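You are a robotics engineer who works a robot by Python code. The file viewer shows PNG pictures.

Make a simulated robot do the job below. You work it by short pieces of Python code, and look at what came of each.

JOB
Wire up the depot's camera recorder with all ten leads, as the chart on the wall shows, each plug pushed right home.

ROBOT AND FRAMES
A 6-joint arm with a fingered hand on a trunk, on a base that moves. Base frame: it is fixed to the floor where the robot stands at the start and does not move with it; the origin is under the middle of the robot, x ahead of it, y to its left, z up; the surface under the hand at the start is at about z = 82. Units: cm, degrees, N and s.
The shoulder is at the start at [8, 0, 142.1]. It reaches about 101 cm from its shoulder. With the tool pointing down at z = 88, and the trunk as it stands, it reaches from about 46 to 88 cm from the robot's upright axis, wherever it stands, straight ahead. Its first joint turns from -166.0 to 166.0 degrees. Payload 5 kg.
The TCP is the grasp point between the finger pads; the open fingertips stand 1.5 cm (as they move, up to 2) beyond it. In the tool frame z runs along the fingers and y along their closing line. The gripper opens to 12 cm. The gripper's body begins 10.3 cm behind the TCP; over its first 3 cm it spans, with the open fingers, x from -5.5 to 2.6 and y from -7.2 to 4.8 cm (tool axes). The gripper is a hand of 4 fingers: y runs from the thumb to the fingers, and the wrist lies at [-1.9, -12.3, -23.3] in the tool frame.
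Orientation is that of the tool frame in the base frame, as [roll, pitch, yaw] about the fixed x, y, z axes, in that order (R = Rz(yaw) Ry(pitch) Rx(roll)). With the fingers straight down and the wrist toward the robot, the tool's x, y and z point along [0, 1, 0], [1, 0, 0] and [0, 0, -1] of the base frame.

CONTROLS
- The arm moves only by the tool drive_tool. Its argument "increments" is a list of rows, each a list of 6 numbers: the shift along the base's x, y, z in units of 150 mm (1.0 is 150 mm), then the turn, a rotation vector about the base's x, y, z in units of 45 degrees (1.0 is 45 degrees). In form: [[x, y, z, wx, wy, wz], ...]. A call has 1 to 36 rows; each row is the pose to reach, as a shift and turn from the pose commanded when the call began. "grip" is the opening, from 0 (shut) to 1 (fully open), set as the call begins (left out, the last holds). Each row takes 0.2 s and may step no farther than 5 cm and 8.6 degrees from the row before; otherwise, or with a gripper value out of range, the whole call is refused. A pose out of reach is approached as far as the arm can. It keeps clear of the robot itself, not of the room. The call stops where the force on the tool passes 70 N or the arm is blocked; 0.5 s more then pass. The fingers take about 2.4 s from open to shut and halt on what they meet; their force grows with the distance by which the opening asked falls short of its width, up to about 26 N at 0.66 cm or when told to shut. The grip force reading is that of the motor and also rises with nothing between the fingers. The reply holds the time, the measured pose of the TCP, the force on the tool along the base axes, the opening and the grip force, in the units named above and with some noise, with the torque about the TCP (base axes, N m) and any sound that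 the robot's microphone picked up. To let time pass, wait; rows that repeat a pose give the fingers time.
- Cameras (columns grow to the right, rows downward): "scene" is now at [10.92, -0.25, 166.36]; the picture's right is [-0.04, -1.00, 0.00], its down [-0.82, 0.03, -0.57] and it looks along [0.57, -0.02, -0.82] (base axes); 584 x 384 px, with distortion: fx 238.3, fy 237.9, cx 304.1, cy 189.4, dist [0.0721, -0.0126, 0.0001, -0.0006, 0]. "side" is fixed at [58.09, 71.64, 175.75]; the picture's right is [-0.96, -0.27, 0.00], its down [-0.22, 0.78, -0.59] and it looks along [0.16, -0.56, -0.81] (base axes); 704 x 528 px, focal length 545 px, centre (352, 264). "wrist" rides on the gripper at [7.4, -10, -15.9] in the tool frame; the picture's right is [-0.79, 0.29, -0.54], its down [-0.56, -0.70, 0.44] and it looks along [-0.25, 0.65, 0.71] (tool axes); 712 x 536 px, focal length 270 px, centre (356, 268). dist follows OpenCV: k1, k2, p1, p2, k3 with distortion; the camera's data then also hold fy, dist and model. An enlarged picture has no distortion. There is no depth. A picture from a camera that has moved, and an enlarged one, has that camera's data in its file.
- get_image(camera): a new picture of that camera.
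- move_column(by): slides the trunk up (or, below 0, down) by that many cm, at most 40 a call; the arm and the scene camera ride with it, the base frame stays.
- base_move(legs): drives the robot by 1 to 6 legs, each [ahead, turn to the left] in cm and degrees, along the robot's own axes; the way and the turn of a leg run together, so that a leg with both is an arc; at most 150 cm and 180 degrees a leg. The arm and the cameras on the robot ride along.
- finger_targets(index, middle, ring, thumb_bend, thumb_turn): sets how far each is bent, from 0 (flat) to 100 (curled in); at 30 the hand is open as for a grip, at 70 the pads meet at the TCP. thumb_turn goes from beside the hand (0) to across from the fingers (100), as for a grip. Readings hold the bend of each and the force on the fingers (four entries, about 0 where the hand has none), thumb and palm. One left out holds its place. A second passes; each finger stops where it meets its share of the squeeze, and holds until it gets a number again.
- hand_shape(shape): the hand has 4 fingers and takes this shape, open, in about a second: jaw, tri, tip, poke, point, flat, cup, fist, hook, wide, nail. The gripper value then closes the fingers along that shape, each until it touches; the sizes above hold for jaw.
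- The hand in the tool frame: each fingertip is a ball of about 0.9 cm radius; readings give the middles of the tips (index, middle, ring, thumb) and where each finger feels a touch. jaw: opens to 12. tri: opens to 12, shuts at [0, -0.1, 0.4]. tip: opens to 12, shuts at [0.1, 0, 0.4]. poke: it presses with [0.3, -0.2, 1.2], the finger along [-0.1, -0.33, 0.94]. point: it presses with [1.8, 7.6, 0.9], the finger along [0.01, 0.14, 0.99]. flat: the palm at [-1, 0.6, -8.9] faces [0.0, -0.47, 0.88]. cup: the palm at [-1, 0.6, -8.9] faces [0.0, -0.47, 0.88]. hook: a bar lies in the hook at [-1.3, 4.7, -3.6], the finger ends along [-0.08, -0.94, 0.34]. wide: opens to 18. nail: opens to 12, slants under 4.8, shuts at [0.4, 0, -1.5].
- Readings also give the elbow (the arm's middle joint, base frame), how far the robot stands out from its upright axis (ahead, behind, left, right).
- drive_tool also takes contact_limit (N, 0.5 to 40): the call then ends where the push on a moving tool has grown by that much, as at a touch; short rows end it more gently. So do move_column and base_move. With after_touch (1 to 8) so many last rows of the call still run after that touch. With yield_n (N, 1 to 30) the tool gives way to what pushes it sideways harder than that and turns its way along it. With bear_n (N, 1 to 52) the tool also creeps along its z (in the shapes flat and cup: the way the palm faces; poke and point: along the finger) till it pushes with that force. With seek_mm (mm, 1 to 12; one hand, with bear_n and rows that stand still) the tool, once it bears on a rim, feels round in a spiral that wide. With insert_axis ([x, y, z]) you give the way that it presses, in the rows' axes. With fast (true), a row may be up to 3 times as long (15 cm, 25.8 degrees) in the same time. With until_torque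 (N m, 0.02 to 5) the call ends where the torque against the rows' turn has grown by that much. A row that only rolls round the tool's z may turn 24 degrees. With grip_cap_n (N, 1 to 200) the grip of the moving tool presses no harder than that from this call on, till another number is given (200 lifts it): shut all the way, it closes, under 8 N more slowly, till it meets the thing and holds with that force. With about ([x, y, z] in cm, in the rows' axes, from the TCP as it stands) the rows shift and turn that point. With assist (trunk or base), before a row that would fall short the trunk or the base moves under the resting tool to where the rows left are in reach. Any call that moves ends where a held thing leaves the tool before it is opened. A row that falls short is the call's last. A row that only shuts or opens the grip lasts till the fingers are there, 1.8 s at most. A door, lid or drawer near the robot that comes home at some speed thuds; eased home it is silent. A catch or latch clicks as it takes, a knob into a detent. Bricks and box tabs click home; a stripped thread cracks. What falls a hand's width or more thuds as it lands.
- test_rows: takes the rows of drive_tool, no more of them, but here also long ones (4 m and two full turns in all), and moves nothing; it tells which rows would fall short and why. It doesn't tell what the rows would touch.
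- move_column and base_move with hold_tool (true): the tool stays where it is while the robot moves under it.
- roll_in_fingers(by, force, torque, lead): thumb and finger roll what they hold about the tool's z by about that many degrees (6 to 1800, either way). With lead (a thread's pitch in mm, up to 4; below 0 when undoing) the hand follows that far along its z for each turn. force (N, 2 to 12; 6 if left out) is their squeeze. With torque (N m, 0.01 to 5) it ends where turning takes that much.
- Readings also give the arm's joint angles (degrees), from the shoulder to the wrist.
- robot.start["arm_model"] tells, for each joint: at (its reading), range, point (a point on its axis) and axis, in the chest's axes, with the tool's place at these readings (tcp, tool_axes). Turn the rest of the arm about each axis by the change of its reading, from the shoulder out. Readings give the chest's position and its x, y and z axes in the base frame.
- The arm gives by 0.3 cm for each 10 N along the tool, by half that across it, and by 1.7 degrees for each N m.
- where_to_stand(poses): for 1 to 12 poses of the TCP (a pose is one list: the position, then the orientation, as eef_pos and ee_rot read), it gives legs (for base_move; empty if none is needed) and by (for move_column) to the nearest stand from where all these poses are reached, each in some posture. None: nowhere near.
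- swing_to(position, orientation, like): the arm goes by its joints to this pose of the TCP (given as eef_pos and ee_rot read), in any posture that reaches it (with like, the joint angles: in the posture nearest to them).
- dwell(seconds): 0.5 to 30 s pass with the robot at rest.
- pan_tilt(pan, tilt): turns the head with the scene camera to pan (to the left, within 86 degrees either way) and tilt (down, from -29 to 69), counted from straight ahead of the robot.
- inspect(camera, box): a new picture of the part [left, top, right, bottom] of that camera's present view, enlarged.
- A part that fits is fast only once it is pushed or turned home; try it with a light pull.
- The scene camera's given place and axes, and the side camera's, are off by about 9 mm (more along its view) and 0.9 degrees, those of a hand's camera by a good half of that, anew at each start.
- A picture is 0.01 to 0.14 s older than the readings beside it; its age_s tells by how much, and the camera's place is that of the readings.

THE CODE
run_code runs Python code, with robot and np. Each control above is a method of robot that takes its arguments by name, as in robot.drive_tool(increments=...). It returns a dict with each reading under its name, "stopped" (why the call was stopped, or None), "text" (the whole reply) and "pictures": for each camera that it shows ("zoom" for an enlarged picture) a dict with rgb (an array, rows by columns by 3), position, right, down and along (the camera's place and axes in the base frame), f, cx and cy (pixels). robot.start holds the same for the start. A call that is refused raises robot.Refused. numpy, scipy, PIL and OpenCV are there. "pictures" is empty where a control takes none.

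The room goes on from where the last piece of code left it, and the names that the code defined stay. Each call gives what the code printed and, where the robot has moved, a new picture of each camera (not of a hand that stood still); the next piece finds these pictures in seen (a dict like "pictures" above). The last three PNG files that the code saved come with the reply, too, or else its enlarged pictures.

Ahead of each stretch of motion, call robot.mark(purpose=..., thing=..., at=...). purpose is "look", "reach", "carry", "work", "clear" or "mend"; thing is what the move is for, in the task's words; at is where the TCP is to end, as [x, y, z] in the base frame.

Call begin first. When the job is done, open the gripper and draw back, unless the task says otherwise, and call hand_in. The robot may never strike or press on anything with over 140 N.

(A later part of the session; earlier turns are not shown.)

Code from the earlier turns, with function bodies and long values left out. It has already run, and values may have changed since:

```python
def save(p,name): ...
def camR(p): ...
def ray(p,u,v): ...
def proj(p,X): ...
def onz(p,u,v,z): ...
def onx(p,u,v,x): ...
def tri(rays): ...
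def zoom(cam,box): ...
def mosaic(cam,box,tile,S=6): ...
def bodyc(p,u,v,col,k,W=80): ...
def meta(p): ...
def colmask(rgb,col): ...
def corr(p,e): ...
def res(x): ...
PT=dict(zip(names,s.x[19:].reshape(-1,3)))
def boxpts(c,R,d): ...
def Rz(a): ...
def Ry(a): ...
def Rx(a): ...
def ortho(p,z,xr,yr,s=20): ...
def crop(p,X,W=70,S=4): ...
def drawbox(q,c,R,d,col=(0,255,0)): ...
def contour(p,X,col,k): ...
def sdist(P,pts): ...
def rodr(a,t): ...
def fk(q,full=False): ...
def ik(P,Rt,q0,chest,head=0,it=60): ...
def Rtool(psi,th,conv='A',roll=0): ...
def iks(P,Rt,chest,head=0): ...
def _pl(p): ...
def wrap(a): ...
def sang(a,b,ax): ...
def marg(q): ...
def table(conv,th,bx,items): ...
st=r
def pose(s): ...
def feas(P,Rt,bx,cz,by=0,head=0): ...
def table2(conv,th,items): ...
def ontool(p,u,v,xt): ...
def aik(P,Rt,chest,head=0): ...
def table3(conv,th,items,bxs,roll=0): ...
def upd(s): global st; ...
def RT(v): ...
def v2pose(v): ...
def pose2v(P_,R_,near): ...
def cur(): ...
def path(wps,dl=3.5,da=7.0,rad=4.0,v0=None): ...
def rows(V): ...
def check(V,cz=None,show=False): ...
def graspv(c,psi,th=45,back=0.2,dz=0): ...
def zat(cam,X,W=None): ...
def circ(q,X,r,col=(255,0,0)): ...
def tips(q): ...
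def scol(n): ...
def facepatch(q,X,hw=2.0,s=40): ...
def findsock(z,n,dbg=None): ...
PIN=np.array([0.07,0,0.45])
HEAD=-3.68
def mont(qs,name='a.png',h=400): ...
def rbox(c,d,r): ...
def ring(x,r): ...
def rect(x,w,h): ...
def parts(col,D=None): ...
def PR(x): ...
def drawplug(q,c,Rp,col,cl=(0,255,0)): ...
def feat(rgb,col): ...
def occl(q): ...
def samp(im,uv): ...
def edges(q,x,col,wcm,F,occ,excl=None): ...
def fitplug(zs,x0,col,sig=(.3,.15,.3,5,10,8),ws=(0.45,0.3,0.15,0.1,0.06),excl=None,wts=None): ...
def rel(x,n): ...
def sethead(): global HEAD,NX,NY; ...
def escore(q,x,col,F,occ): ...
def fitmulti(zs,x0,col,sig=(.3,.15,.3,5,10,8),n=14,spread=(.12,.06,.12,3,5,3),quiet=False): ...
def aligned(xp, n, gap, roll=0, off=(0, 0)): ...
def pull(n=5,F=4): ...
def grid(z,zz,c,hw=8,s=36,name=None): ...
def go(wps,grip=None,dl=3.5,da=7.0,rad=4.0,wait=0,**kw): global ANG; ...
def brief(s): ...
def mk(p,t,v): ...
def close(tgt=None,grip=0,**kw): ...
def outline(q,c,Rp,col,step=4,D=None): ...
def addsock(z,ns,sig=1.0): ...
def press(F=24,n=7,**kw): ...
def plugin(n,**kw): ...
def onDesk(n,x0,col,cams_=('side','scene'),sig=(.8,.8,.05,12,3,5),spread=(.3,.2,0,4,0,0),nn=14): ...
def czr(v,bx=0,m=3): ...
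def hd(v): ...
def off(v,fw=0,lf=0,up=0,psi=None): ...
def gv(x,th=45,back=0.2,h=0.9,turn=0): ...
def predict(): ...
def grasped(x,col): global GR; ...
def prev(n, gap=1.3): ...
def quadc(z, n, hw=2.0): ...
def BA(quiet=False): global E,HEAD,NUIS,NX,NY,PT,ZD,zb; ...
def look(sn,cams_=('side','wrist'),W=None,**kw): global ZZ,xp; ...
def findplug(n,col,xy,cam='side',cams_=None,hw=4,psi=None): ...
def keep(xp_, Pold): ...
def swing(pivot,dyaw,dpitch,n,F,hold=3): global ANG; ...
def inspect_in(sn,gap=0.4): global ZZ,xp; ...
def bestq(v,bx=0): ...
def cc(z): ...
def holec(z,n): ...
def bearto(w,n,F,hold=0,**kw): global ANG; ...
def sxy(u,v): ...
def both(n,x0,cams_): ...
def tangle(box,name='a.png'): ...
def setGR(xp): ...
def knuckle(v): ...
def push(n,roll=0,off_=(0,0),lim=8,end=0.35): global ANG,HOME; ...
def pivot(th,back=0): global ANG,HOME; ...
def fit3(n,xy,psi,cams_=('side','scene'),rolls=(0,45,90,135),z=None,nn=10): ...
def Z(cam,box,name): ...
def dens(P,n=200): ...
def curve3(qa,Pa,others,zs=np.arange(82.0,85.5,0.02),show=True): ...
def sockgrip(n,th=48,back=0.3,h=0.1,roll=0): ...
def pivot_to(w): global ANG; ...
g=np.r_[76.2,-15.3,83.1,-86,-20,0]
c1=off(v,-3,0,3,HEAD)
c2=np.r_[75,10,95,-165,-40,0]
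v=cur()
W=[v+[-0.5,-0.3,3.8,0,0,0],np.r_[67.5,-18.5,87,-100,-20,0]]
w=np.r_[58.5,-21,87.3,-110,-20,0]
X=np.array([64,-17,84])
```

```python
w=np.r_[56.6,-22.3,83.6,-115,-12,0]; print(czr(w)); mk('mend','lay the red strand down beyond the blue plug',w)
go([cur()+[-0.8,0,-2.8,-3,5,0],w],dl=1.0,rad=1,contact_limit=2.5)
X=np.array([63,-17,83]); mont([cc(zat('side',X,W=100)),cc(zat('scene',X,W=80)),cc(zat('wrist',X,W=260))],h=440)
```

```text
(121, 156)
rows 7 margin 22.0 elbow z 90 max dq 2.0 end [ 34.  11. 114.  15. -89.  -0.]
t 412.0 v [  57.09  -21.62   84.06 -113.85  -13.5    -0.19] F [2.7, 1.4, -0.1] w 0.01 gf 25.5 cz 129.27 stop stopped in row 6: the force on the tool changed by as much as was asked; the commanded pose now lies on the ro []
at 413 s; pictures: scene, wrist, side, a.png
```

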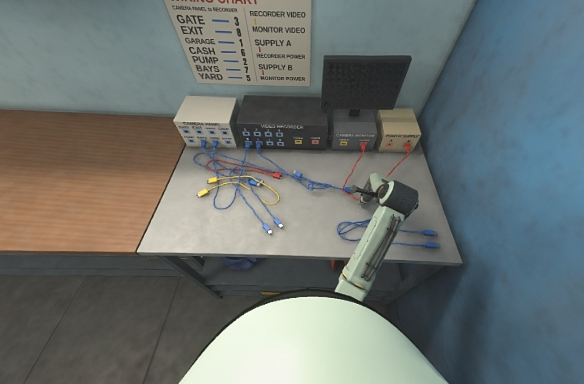

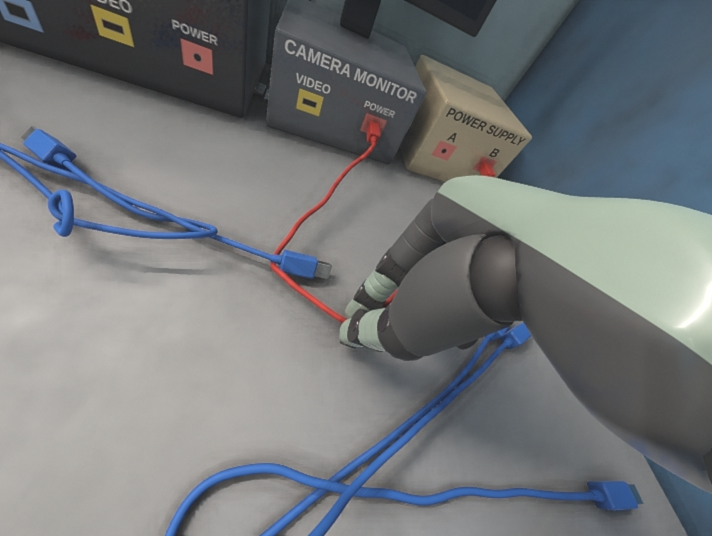

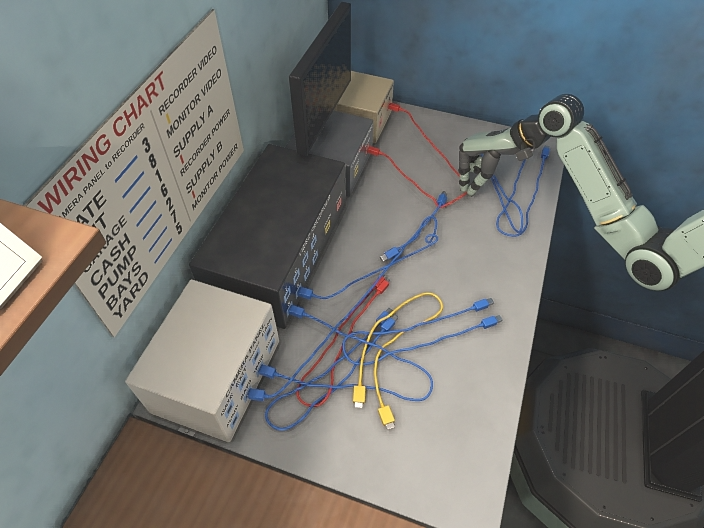

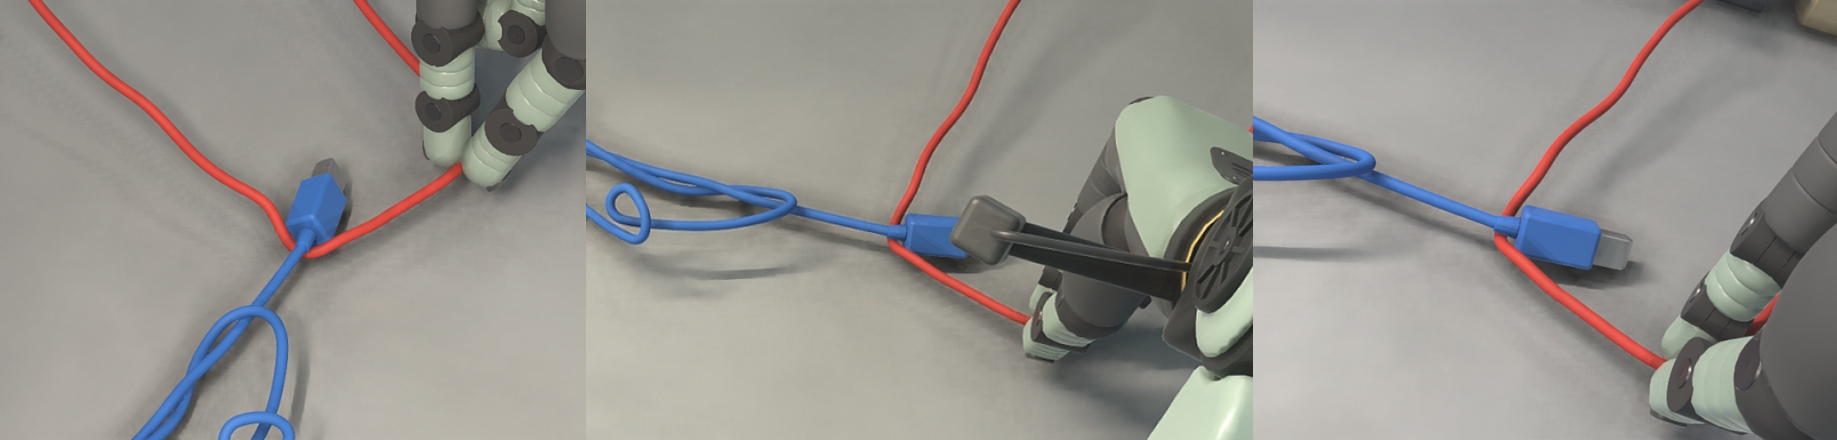

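```python
v=cur(); w=np.r_[62,-17,91,-105,10,0]; mk('clear','let go of the red strand',w)
go([v+[0.3,0.3,2.5,0,0,0],w],grip=0.2,wait=2,rad=2)
X=np.array([64.5,-17,83]); KA,KB,KC=[cc(zat(c,X,W=w_)) for c,w_ in (('side',110),('scene',80),('wrist',260))]; mont([KA,KB,KC],h=440)
```

```text
rows 9 margin 15.8 elbow z 90 max dq 5.0 end [ 15.  21. 116.  -8. -99.  -8.]
t 415.6 v [  61.99  -16.94   91.06 -105.07    9.8     0.2 ] F [0.0, -0.4, -0.6] w 2.51 gf 0.1 cz 129.27 stop  []
at 416 s; pictures: scene, wrist, side, a.png
```

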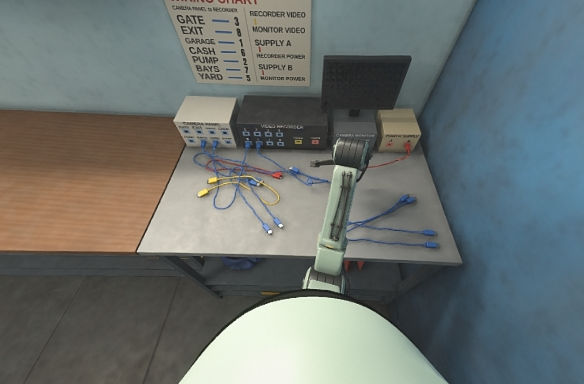

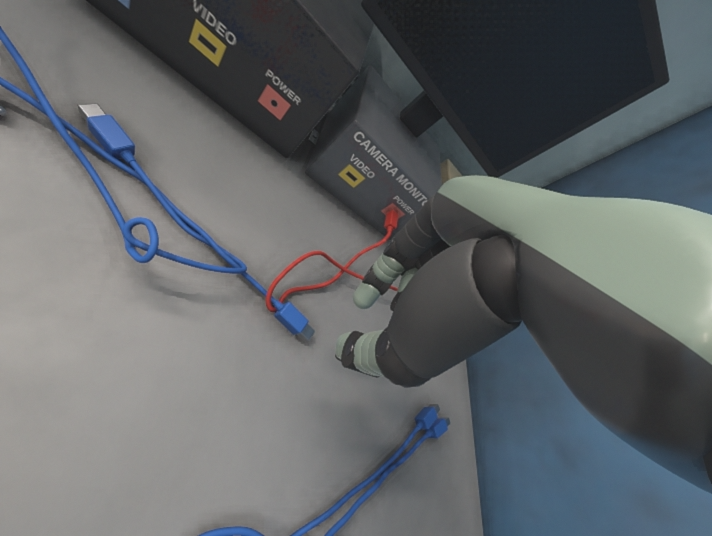

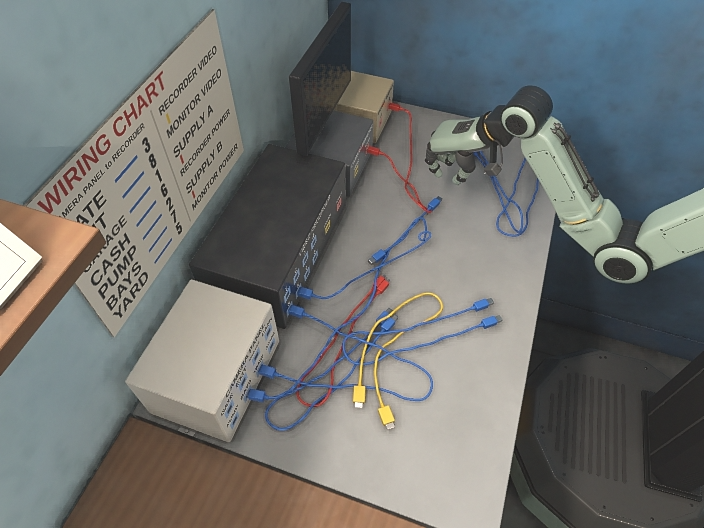

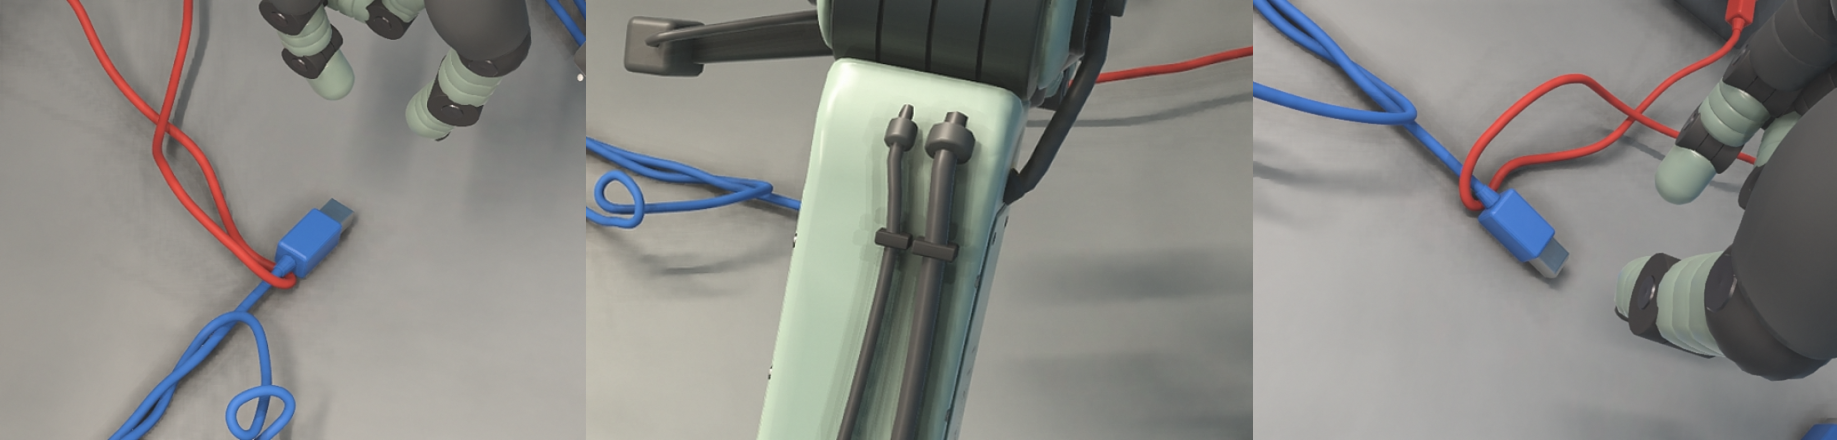

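```python
import inspect as _i
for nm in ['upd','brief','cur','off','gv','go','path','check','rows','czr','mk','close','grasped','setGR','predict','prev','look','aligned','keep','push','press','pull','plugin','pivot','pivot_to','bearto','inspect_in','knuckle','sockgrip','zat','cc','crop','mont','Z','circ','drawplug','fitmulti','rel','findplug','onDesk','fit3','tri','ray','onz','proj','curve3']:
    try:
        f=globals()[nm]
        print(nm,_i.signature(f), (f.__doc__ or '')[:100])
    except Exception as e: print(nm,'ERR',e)
print({k:np.round(v,2).tolist() for k,v in PT.items()})
print(cur())
from PIL import Image
for c in ['scene','side','wrist']:
    r=robot.get_image(camera=c)
    Image.fromarray(r['pictures'][c]['rgb']).save(f'/tmp/now_{c}.png')
```

```text
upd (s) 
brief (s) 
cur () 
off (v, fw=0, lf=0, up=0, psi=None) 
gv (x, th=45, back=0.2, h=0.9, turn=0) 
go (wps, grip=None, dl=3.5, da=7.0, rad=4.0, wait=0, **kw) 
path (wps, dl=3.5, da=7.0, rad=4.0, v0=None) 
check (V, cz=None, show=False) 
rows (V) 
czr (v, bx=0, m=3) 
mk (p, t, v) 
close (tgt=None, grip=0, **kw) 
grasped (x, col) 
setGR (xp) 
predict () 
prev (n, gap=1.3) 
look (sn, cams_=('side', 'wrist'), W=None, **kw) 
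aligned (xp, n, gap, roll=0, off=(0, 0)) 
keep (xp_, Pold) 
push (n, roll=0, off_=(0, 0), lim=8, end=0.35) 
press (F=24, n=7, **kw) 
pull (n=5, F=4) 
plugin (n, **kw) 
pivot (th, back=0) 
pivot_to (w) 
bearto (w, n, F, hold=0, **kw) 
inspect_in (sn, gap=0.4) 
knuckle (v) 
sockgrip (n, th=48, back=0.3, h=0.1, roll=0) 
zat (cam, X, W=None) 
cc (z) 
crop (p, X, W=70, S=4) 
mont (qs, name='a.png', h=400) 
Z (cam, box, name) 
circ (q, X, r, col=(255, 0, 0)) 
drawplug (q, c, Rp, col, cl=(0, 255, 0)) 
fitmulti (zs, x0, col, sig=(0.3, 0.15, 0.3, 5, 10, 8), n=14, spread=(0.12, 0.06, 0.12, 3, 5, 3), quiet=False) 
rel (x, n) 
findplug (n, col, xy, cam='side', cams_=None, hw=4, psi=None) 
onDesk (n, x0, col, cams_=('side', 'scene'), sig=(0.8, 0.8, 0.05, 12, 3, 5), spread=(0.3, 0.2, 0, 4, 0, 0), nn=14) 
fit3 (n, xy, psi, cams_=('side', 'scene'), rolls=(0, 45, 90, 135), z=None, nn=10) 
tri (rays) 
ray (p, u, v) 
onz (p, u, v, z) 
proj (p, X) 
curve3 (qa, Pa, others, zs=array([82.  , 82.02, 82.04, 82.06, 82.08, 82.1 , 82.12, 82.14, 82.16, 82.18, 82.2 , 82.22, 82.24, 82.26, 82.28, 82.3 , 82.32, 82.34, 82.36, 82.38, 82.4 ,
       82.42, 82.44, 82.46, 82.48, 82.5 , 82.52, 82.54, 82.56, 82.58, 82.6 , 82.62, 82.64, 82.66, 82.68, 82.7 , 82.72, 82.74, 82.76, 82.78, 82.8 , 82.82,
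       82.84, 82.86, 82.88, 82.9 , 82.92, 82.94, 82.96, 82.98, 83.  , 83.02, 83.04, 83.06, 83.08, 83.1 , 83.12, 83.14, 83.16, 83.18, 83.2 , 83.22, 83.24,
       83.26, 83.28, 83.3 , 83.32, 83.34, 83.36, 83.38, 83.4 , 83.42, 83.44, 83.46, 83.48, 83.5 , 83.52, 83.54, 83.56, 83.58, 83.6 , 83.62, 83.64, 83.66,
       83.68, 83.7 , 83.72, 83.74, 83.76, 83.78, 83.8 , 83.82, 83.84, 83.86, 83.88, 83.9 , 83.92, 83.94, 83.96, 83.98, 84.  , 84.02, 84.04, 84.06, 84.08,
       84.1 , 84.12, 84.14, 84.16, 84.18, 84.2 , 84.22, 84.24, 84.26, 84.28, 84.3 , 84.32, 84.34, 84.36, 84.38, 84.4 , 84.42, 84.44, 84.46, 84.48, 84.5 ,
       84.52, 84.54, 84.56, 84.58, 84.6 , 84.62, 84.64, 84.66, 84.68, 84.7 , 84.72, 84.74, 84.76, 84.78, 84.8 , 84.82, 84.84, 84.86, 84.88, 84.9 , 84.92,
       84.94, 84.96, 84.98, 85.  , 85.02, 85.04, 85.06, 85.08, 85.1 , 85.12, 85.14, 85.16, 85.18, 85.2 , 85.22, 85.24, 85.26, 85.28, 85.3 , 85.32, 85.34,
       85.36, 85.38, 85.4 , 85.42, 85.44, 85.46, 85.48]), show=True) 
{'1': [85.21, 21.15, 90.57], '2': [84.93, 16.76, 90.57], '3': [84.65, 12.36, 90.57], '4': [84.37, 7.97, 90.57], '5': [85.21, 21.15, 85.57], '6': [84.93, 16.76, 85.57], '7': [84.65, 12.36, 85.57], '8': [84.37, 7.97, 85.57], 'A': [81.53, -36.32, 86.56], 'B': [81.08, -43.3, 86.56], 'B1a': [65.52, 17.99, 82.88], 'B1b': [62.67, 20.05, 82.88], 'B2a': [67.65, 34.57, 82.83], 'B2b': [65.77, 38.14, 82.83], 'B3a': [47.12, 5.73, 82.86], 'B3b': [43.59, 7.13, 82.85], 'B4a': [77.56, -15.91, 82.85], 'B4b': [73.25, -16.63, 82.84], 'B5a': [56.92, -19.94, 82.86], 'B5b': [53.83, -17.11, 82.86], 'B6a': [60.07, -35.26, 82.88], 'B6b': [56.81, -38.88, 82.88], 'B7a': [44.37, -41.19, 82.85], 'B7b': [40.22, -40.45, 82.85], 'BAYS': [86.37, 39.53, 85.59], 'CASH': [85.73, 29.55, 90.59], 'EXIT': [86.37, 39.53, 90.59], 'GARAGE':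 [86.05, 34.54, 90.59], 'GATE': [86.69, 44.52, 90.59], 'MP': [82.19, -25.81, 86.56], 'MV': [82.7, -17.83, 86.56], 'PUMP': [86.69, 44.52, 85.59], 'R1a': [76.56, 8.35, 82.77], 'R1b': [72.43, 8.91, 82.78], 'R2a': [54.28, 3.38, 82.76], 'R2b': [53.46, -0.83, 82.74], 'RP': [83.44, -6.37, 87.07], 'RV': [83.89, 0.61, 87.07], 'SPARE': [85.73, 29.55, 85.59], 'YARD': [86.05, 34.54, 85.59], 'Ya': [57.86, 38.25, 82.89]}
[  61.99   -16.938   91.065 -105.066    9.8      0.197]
at 416 s; pictures: now_scene.png, now_side.png, now_wrist.png
```

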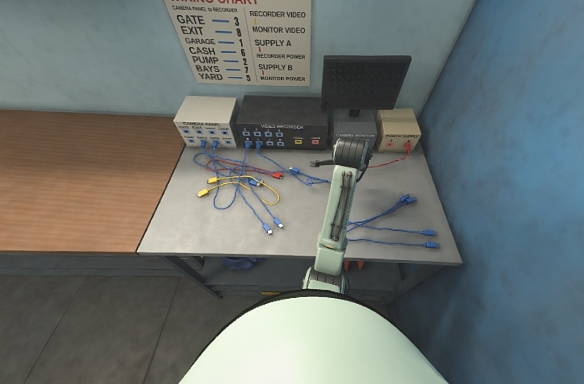

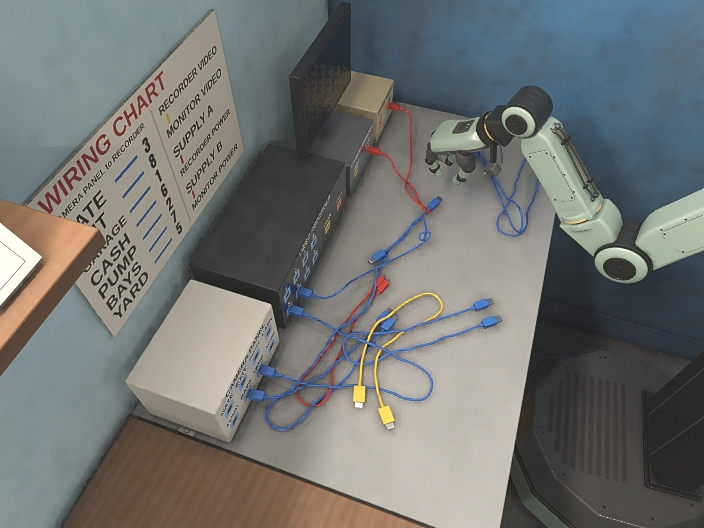

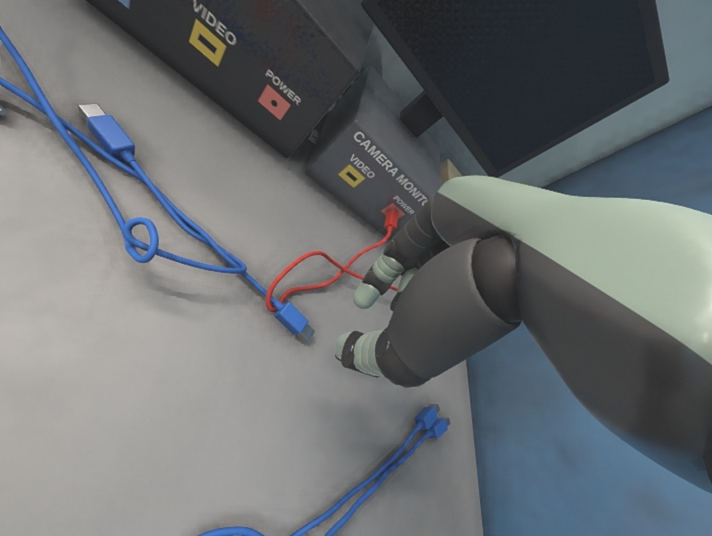

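```python
qw=Z('wrist',[200,190,430,363],'w.png')
qs=Z('side',[350,90,480,260],'s.png')
```

```text
at 416 s; pictures: w.png, s.png
```

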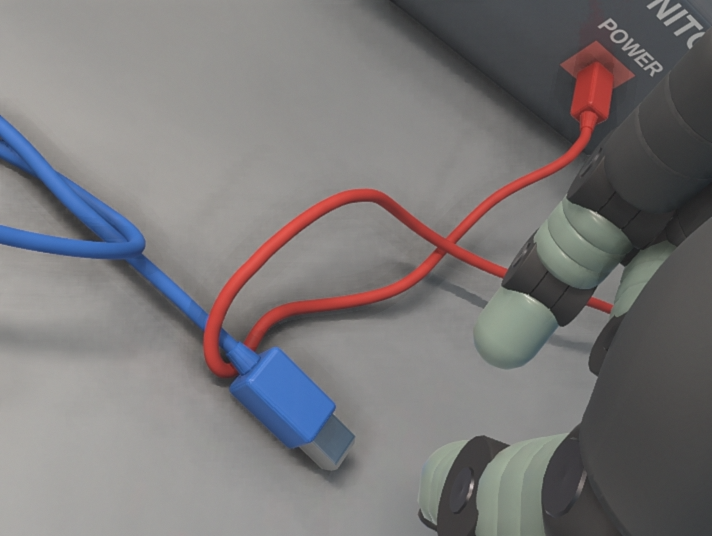

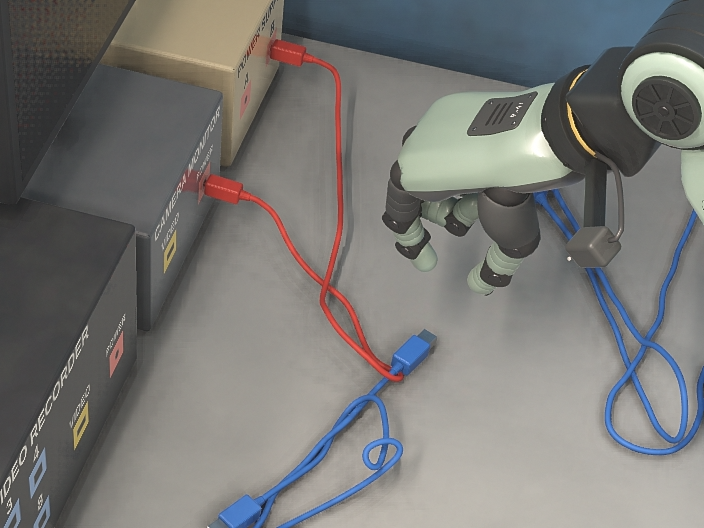

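```python
X=np.array([69,-15.5,83.3])
zw=zat('wrist',X,W=190); zs_=zat('side',X,W=100)
Image.fromarray(zw['rgb']).save('/tmp/w.png'); Image.fromarray(zs_['rgb']).save('/tmp/s.png')
x5,out=fit3('B5a',(66.3,-14.8),-120,cams_=('side','wrist'),rolls=(0,))
mont(out,h=400)
```

```text
B5a 0 [  65.11  -13.32   84.06 -123.82   10.     -6.35] 22.0
at 416 s; pictures: w.png, s.png, a.png
```

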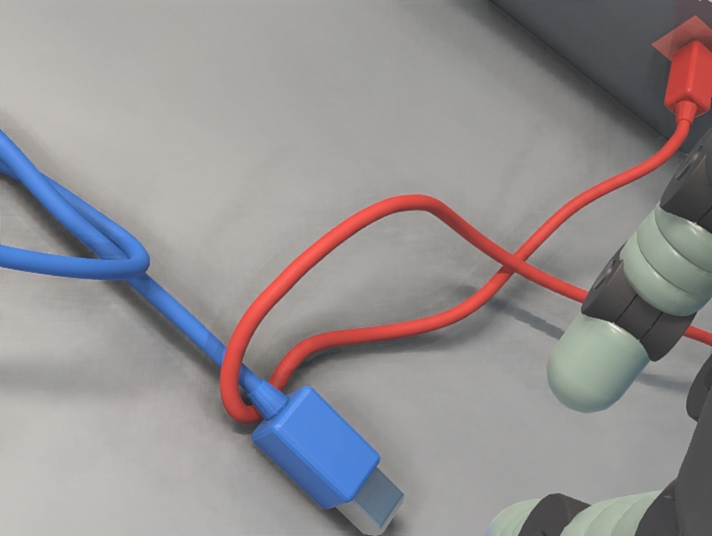

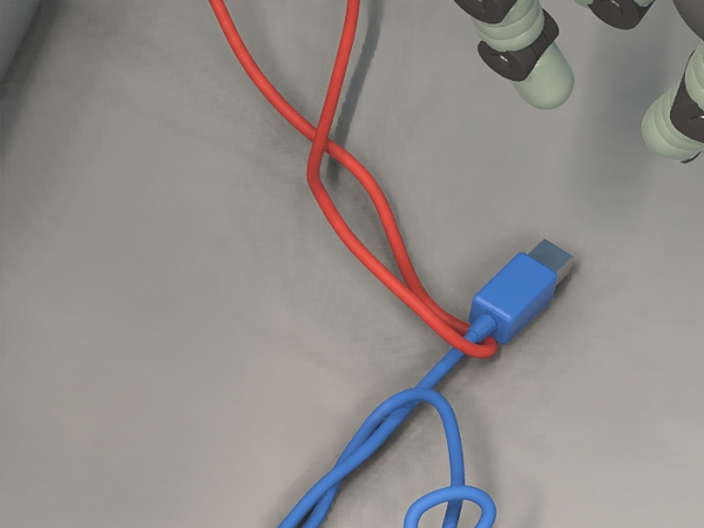

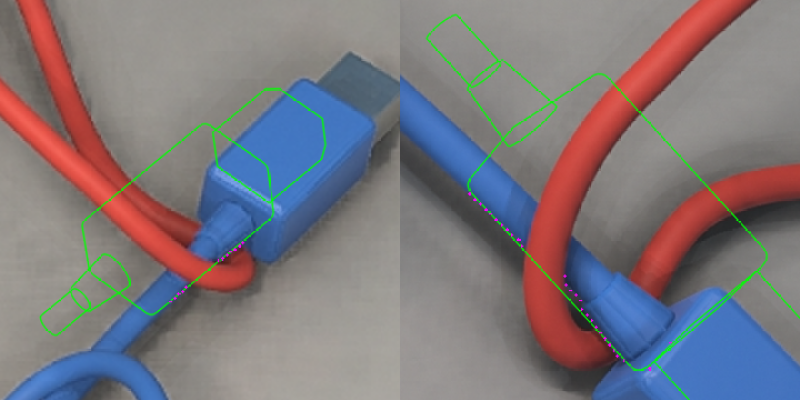

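```python
qw=cc(zw); qs=cc(zs_)
c0=tri([ray(qw,318,440),ray(qs,513,288)]); print(c0)
Uw=[(240,412),(230,385),(240,335),(275,290),(320,248),(375,212),(420,203),(460,225),(512,263),(575,293)]
Us=[(492,345),(480,351),(455,340),(420,307),(370,263),(335,220),(314,175),(322,130),(340,65),(353,0)]
Lw=[(280,378),(300,352),(335,338),(400,331),(460,313),(495,285),(545,230),(590,193),(650,166)]
Ls=[(465,327),(435,310),(410,275),(392,230),(375,190),(345,158),(300,125),(260,80),(230,35),(215,0)]
print('U');U3=curve3(qw,Uw,[(qs,Us)],zs=np.arange(82,88,0.02))
print('L');L3=curve3(qw,Lw,[(qs,Ls)])
Bw=[(255,388),(215,348),(185,320),(150,288),(110,250)]
Bs=[(485,325),(455,355),(425,385),(390,425),(360,452)]
print('B5');B3_=curve3(qw,Bw,[(qs,Bs)])
print('B4 clasp', tri([ray(qw,143,265),ray(qs,425,396)]))
```

```text
(array([ 63.669, -15.27 ,  83.979]), [np.float64(0.03646764089672146), np.float64(0.036467640896722116)])
U
(240, 412) [ 64.26 -13.79  82.42] h 0.29 err 0.01
(230, 385) [ 64.5  -13.08  83.14] h 1.01 err 0.01
(240, 335) [ 65.29 -12.58  84.18] h 2.05 err 0.01
(275, 290) [ 66.35 -12.81  84.92] h 2.79 err 0.01
(320, 248) [ 67.71 -13.46  85.32] h 3.19 err 0.01
(375, 212) [ 69.19 -14.5   85.7 ] h 3.57 err 0.00
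(420, 203) [ 70.19 -15.75  85.66] h 3.53 err 0.01
(460, 225) [ 70.85 -17.64  84.84] h 2.71 err 0.01
(512, 263) [ 71.15 -20.21  84.08] h 1.95 err 0.01
(575, 293) [ 71.18 -22.7   84.26] h 2.13 err 0.01
L
(280, 378) [ 65.33 -14.42  82.78] h 0.65 err 0.01
(300, 352) [ 66.11 -14.67  83.  ] h 0.87 err 0.00
(335, 338) [ 66.88 -15.53  83.02] h 0.89 err 0.01
(400, 331) [ 67.95 -17.45  82.98] h 0.85 err 0.02
(460, 313) [ 69.06 -19.02  83.48] h 1.35 err 0.01
(495, 285) [ 70.39 -19.96  83.7 ] h 1.57 err 0.00
(545, 230) [ 72.84 -21.21  84.24] h 2.11 err 0.01
(590, 193) [ 74.38 -22.13  85.2 ] h 3.07 err 0.01
(650, 166) [ 76.79 -24.56  85.48] h 3.35 err 1.08
B5
(255, 388) [ 64.35 -13.42  83.84] h 1.71 err 0.00
(215, 348) [ 64.82 -12.16  84.02] h 1.89 err 0.00
(185, 320) [ 65.27 -11.36  83.84] h 1.71 err 0.00
(150, 288) [ 65.7  -10.4   83.78] h 1.65 err 0.00
(110, 250) [65.99 -9.22 84.12] h 1.99 err 0.00
B4 clasp (array([65.617, -9.782, 84.433]), [np.float64(0.20275084018546827), np.float64(0.20275084018547365)])
at 416 s; pictures: none, as the robot has not moved
```

```python
zs2=[zat('side',[63.7,-15.3,83.4]),zat('wrist',[63.7,-15.3,83.4])]
x5,out=fitmulti(zs2,np.r_[63.7,-15.3,83.4,-112,10,0],'b',sig=(.6,.6,.6,15,15,25),spread=(.2,.2,.3,6,10,10),n=24)
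print(x5); mont(out,h=400)
print(cur(), st['chest position'], PIN, st['fingertips'])
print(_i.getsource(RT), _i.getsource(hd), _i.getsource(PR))
```

```text
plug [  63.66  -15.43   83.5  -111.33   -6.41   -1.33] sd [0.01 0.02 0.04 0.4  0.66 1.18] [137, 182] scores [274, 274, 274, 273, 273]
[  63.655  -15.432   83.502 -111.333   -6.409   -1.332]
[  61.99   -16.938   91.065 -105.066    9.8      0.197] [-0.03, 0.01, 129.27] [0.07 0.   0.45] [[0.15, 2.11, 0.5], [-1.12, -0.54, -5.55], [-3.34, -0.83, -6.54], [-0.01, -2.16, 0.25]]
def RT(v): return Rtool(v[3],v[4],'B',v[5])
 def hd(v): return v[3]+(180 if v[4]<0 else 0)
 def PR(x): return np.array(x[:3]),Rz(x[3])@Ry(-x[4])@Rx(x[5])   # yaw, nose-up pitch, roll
at 416 s; pictures: a.png
```

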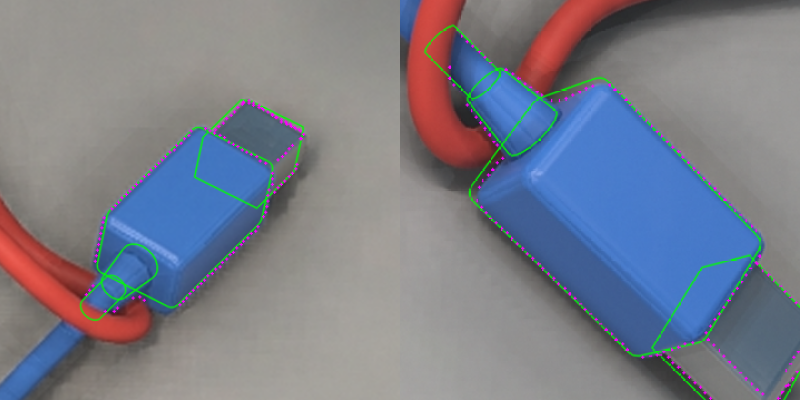

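```python
g=np.r_[x5[:2]+0.7*Rz(x5[3])[:2,0],83.15,x5[3],6,0]; print(g)
mk('mend','blue lead plug caught in the red lead',g)
go([g+[0,0,2.6,0,0,0]],grip=0.2)
zs2=[zat('side',x5[:3]),zat('wrist',x5[:3]),zat('scene',x5[:3])]
x5b,out=fitmulti(zs2[:2],x5,'b',sig=(.6,.6,.6,15,15,25),spread=(.2,.2,.3,4,6,6),n=16); mont(out+[zs_ and cc(zs2[2])],h=400)
```

```text
[  63.401  -16.084   83.15  -111.333    6.       0.   ]
rows 4 margin 17.3 elbow z 92 max dq 3.0 end [ 14.  18. 110.  -9. -91.   2.]
t 416.8 v [  63.36  -16.16   85.68 -111.59    6.4     0.1 ] F [-0.4, 0.0, -0.7] w 2.51 gf 0.1 cz 129.27 stop  []
plug [  63.67  -15.74   83.14 -112.43   -5.23   -0.92] sd [0.01 0.05 0.05 0.53 0.81 1.21] [123, 90] scores [200, 199, 199, 199, 199]
at 417 s; pictures: scene, wrist, side, a.png
```

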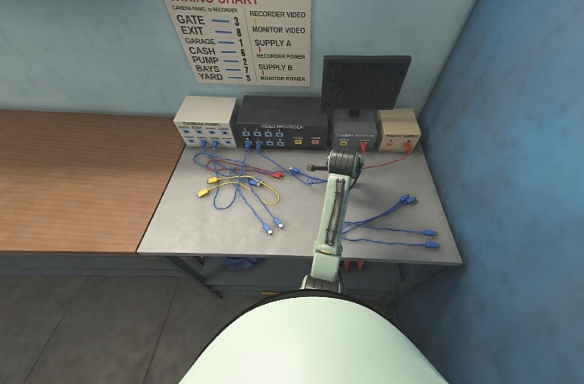

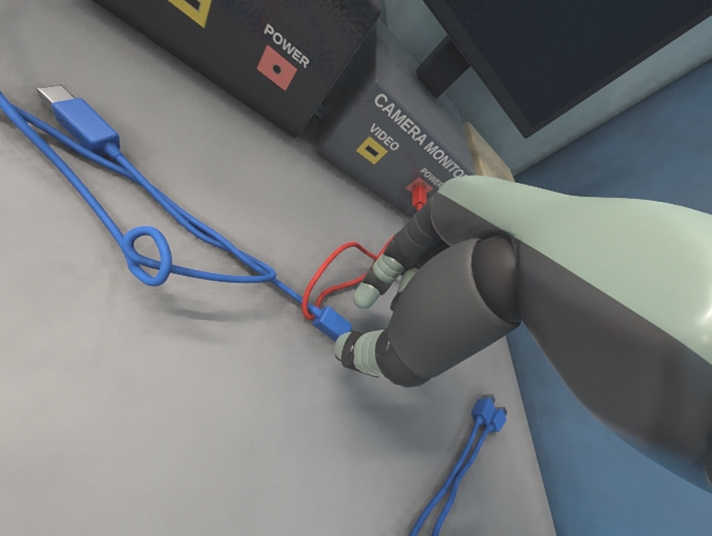

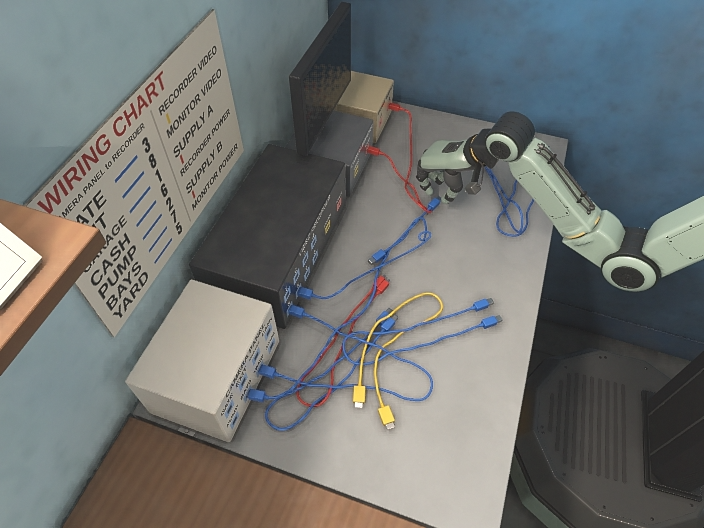

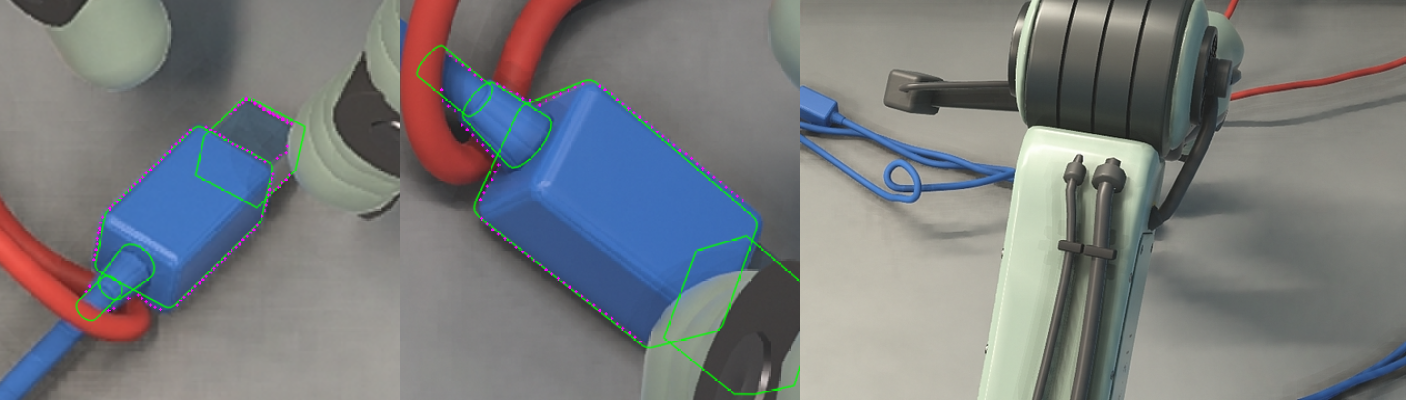

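```python
g=np.r_[x5b[:2]+0.65*Rz(x5b[3])[:2,0],83.15,-112.4,6,0]
go([g],contact_limit=3)
close(grip_cap_n=200)
grasped(x5b,'b')
def pc(c,psi,fw=0.65,z=84.3,th=6): return np.r_[np.array(c)+fw*Rz(psi)[:2,0],z,psi,th,0]
w1=pc((65.5,-16.1),-117,z=83.9); w2=pc((67.5,-16.0),-124,z=84.4)
mk('mend','blue lead plug caught in the red lead',w2)
go([w1,w2],dl=0.9,rad=1.5,contact_limit=4)
mont([cc(zat('wrist',[67,-14,84],W=200)),cc(zat('side',[67,-14,84],W=110))],h=520)
```

```text
rows 2 margin 26.0 elbow z 91 max dq 2.0 end [ 14.  16. 107. -10. -87.   3.]
t 418.3 v [  63.59  -16.42   83.09 -112.02    6.1    -0.2 ] F [-0.5, 0.2, 0.4] w 2.51 gf 0.0 cz 129.27 stop  []
t 419.4 v [  63.59  -16.41   83.1  -112.02    6.1    -0.2 ] F [-0.6, 0.3, 1.0] w 1.19 gf 25.9 cz 129.27 stop  ['mean force: [0.1, 0.22, 0.1]']
[16.6, 0.1, 0.0, 0.1, 16.5, 0.0] [0.3, 1.29, 0.47] [0.08, -1.57, 0.27]
{'th': np.float64(6.100036882832832), 'a': array([-0.994, -0.   ,  0.106]), 'back': -0.6498278955942093, 'h': np.float64(0.3151121661776841), 'col': 'b'} [  63.683  -15.611   82.852 -108.096   -0.319   -4.631]
rows 7 margin 25.7 elbow z 92 max dq 3.0 end [ 11.  23. 100. -18. -89.  16.]
t 421.6 v [  67.02  -16.52   84.62 -124.1     5.7    -0.  ] F [-0.7, -0.5, 0.0] w 0.99 gf 26.0 cz 129.27 stop  []
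at 422 s; pictures: scene, wrist, side, a.png
```

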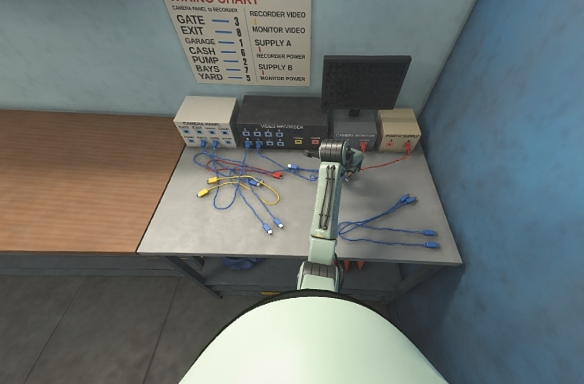

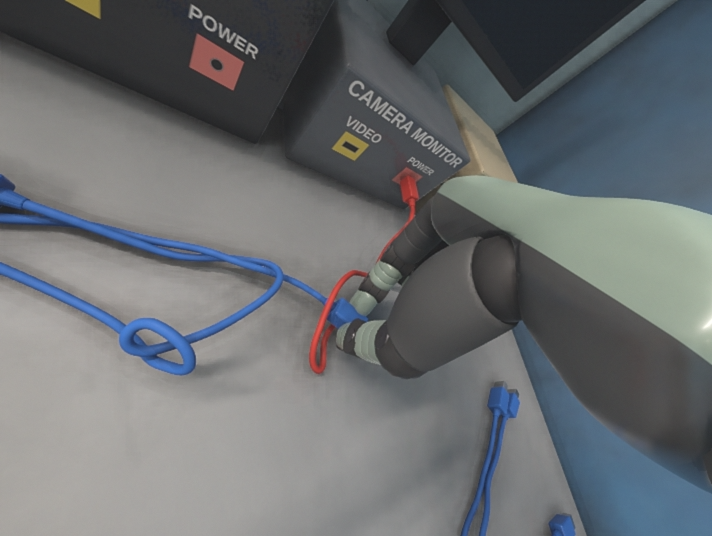

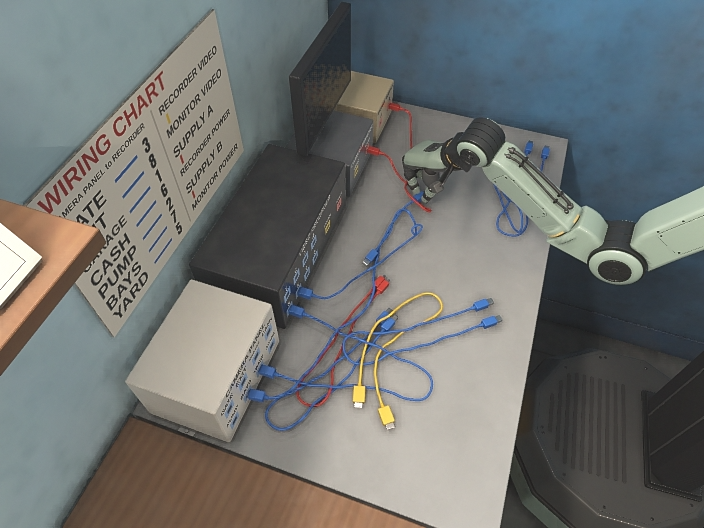

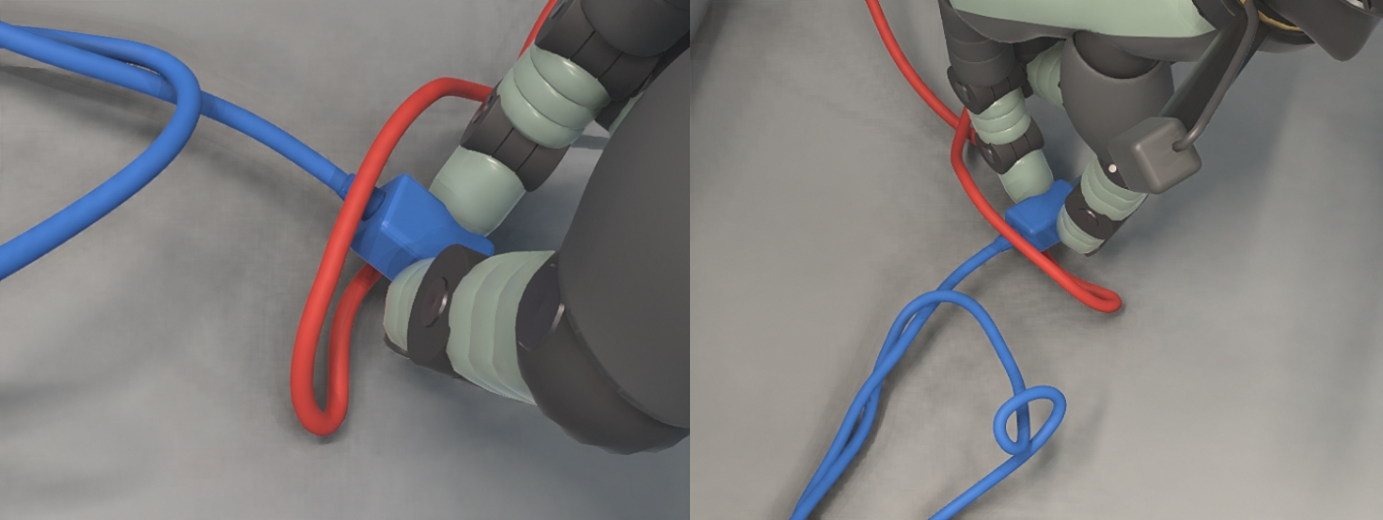

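```python
w1=pc((68.6,-13.6),-128,z=84.3); w2=pc((68.9,-13.1),-128,z=83.35)
mk('mend','blue lead plug caught in the red lead',w2)
go([w1,w2],dl=0.9,rad=1.0,contact_limit=4)
mont([cc(zat('wrist',[68,-13,84],W=220)),cc(zat('side',[68,-13,84],W=110))],h=520)
```

```text
rows 7 margin 24.6 elbow z 93 max dq 2.0 end [  6.  24.  96. -23. -89.  24.]
t 424.1 v [  68.49  -13.57   83.26 -127.79    6.1     0.1 ] F [-0.6, 0.2, 0.1] w 0.99 gf 26.1 cz 129.26 stop  []
at 424 s; pictures: scene, wrist, side, a.png
```

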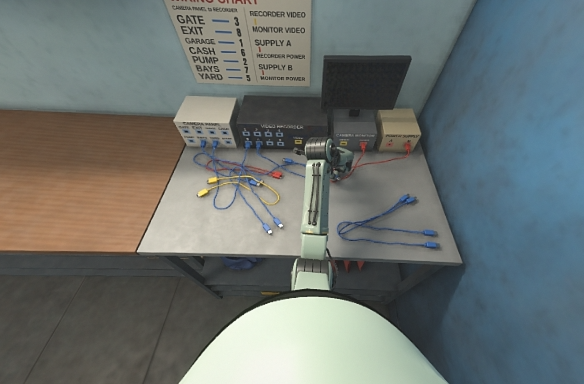

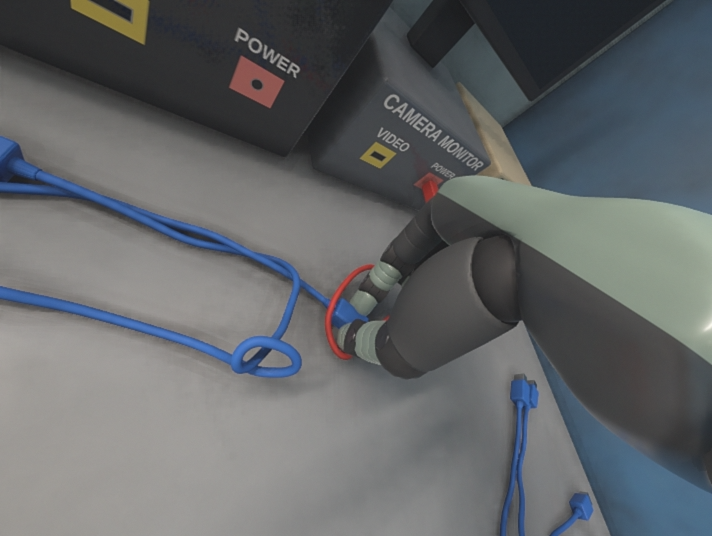

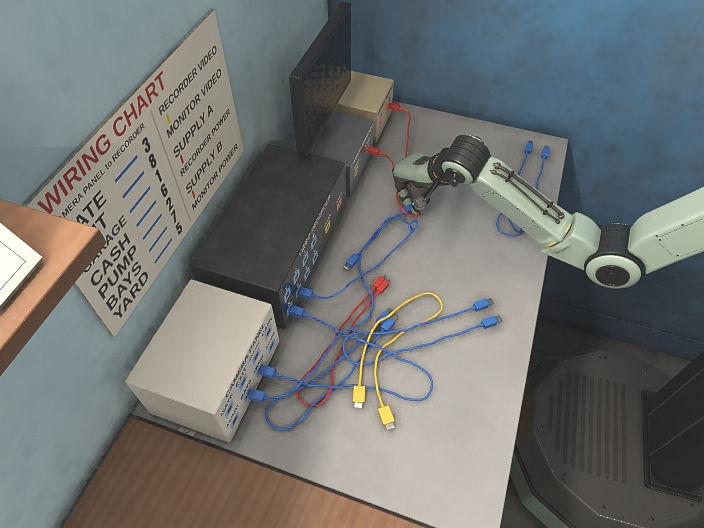

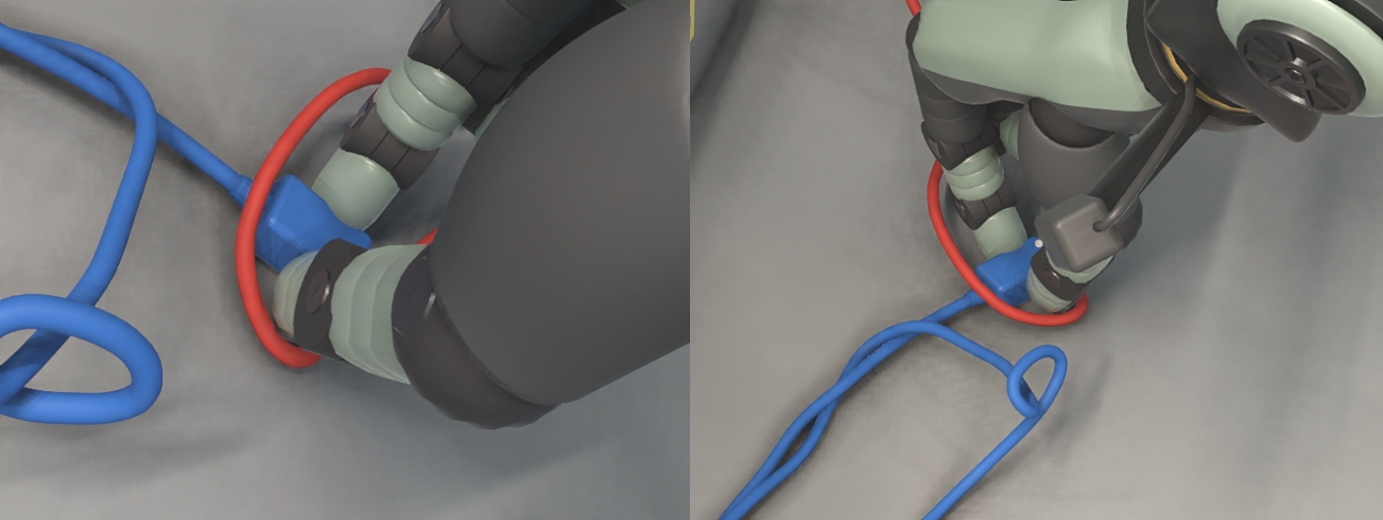

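```python
v=cur(); w=v+[0,0,5.5,0,0,0]; w2=off(v,fw=-2.5,up=7.0); w2[4]=25
mk('mend','blue lead plug caught in the red lead',w2)
go([w,w2],grip=0.22,wait=4,dl=2.0,rad=1.5)
mont([cc(zat('wrist',[68,-13,84],W=220)),cc(zat('side',[68,-13,84],W=110))],h=520)
```

```text
rows 12 margin 15.0 elbow z 94 max dq 6.0 end [  -2.   35.   87.  -41. -100.   16.]
t 428.1 v [  69.99  -11.53   90.19 -128.03   25.3     0.36] F [0.0, -0.5, 0.7] w 2.74 gf 0.0 cz 129.27 stop  []
at 428 s; pictures: scene, wrist, side, a.png
```

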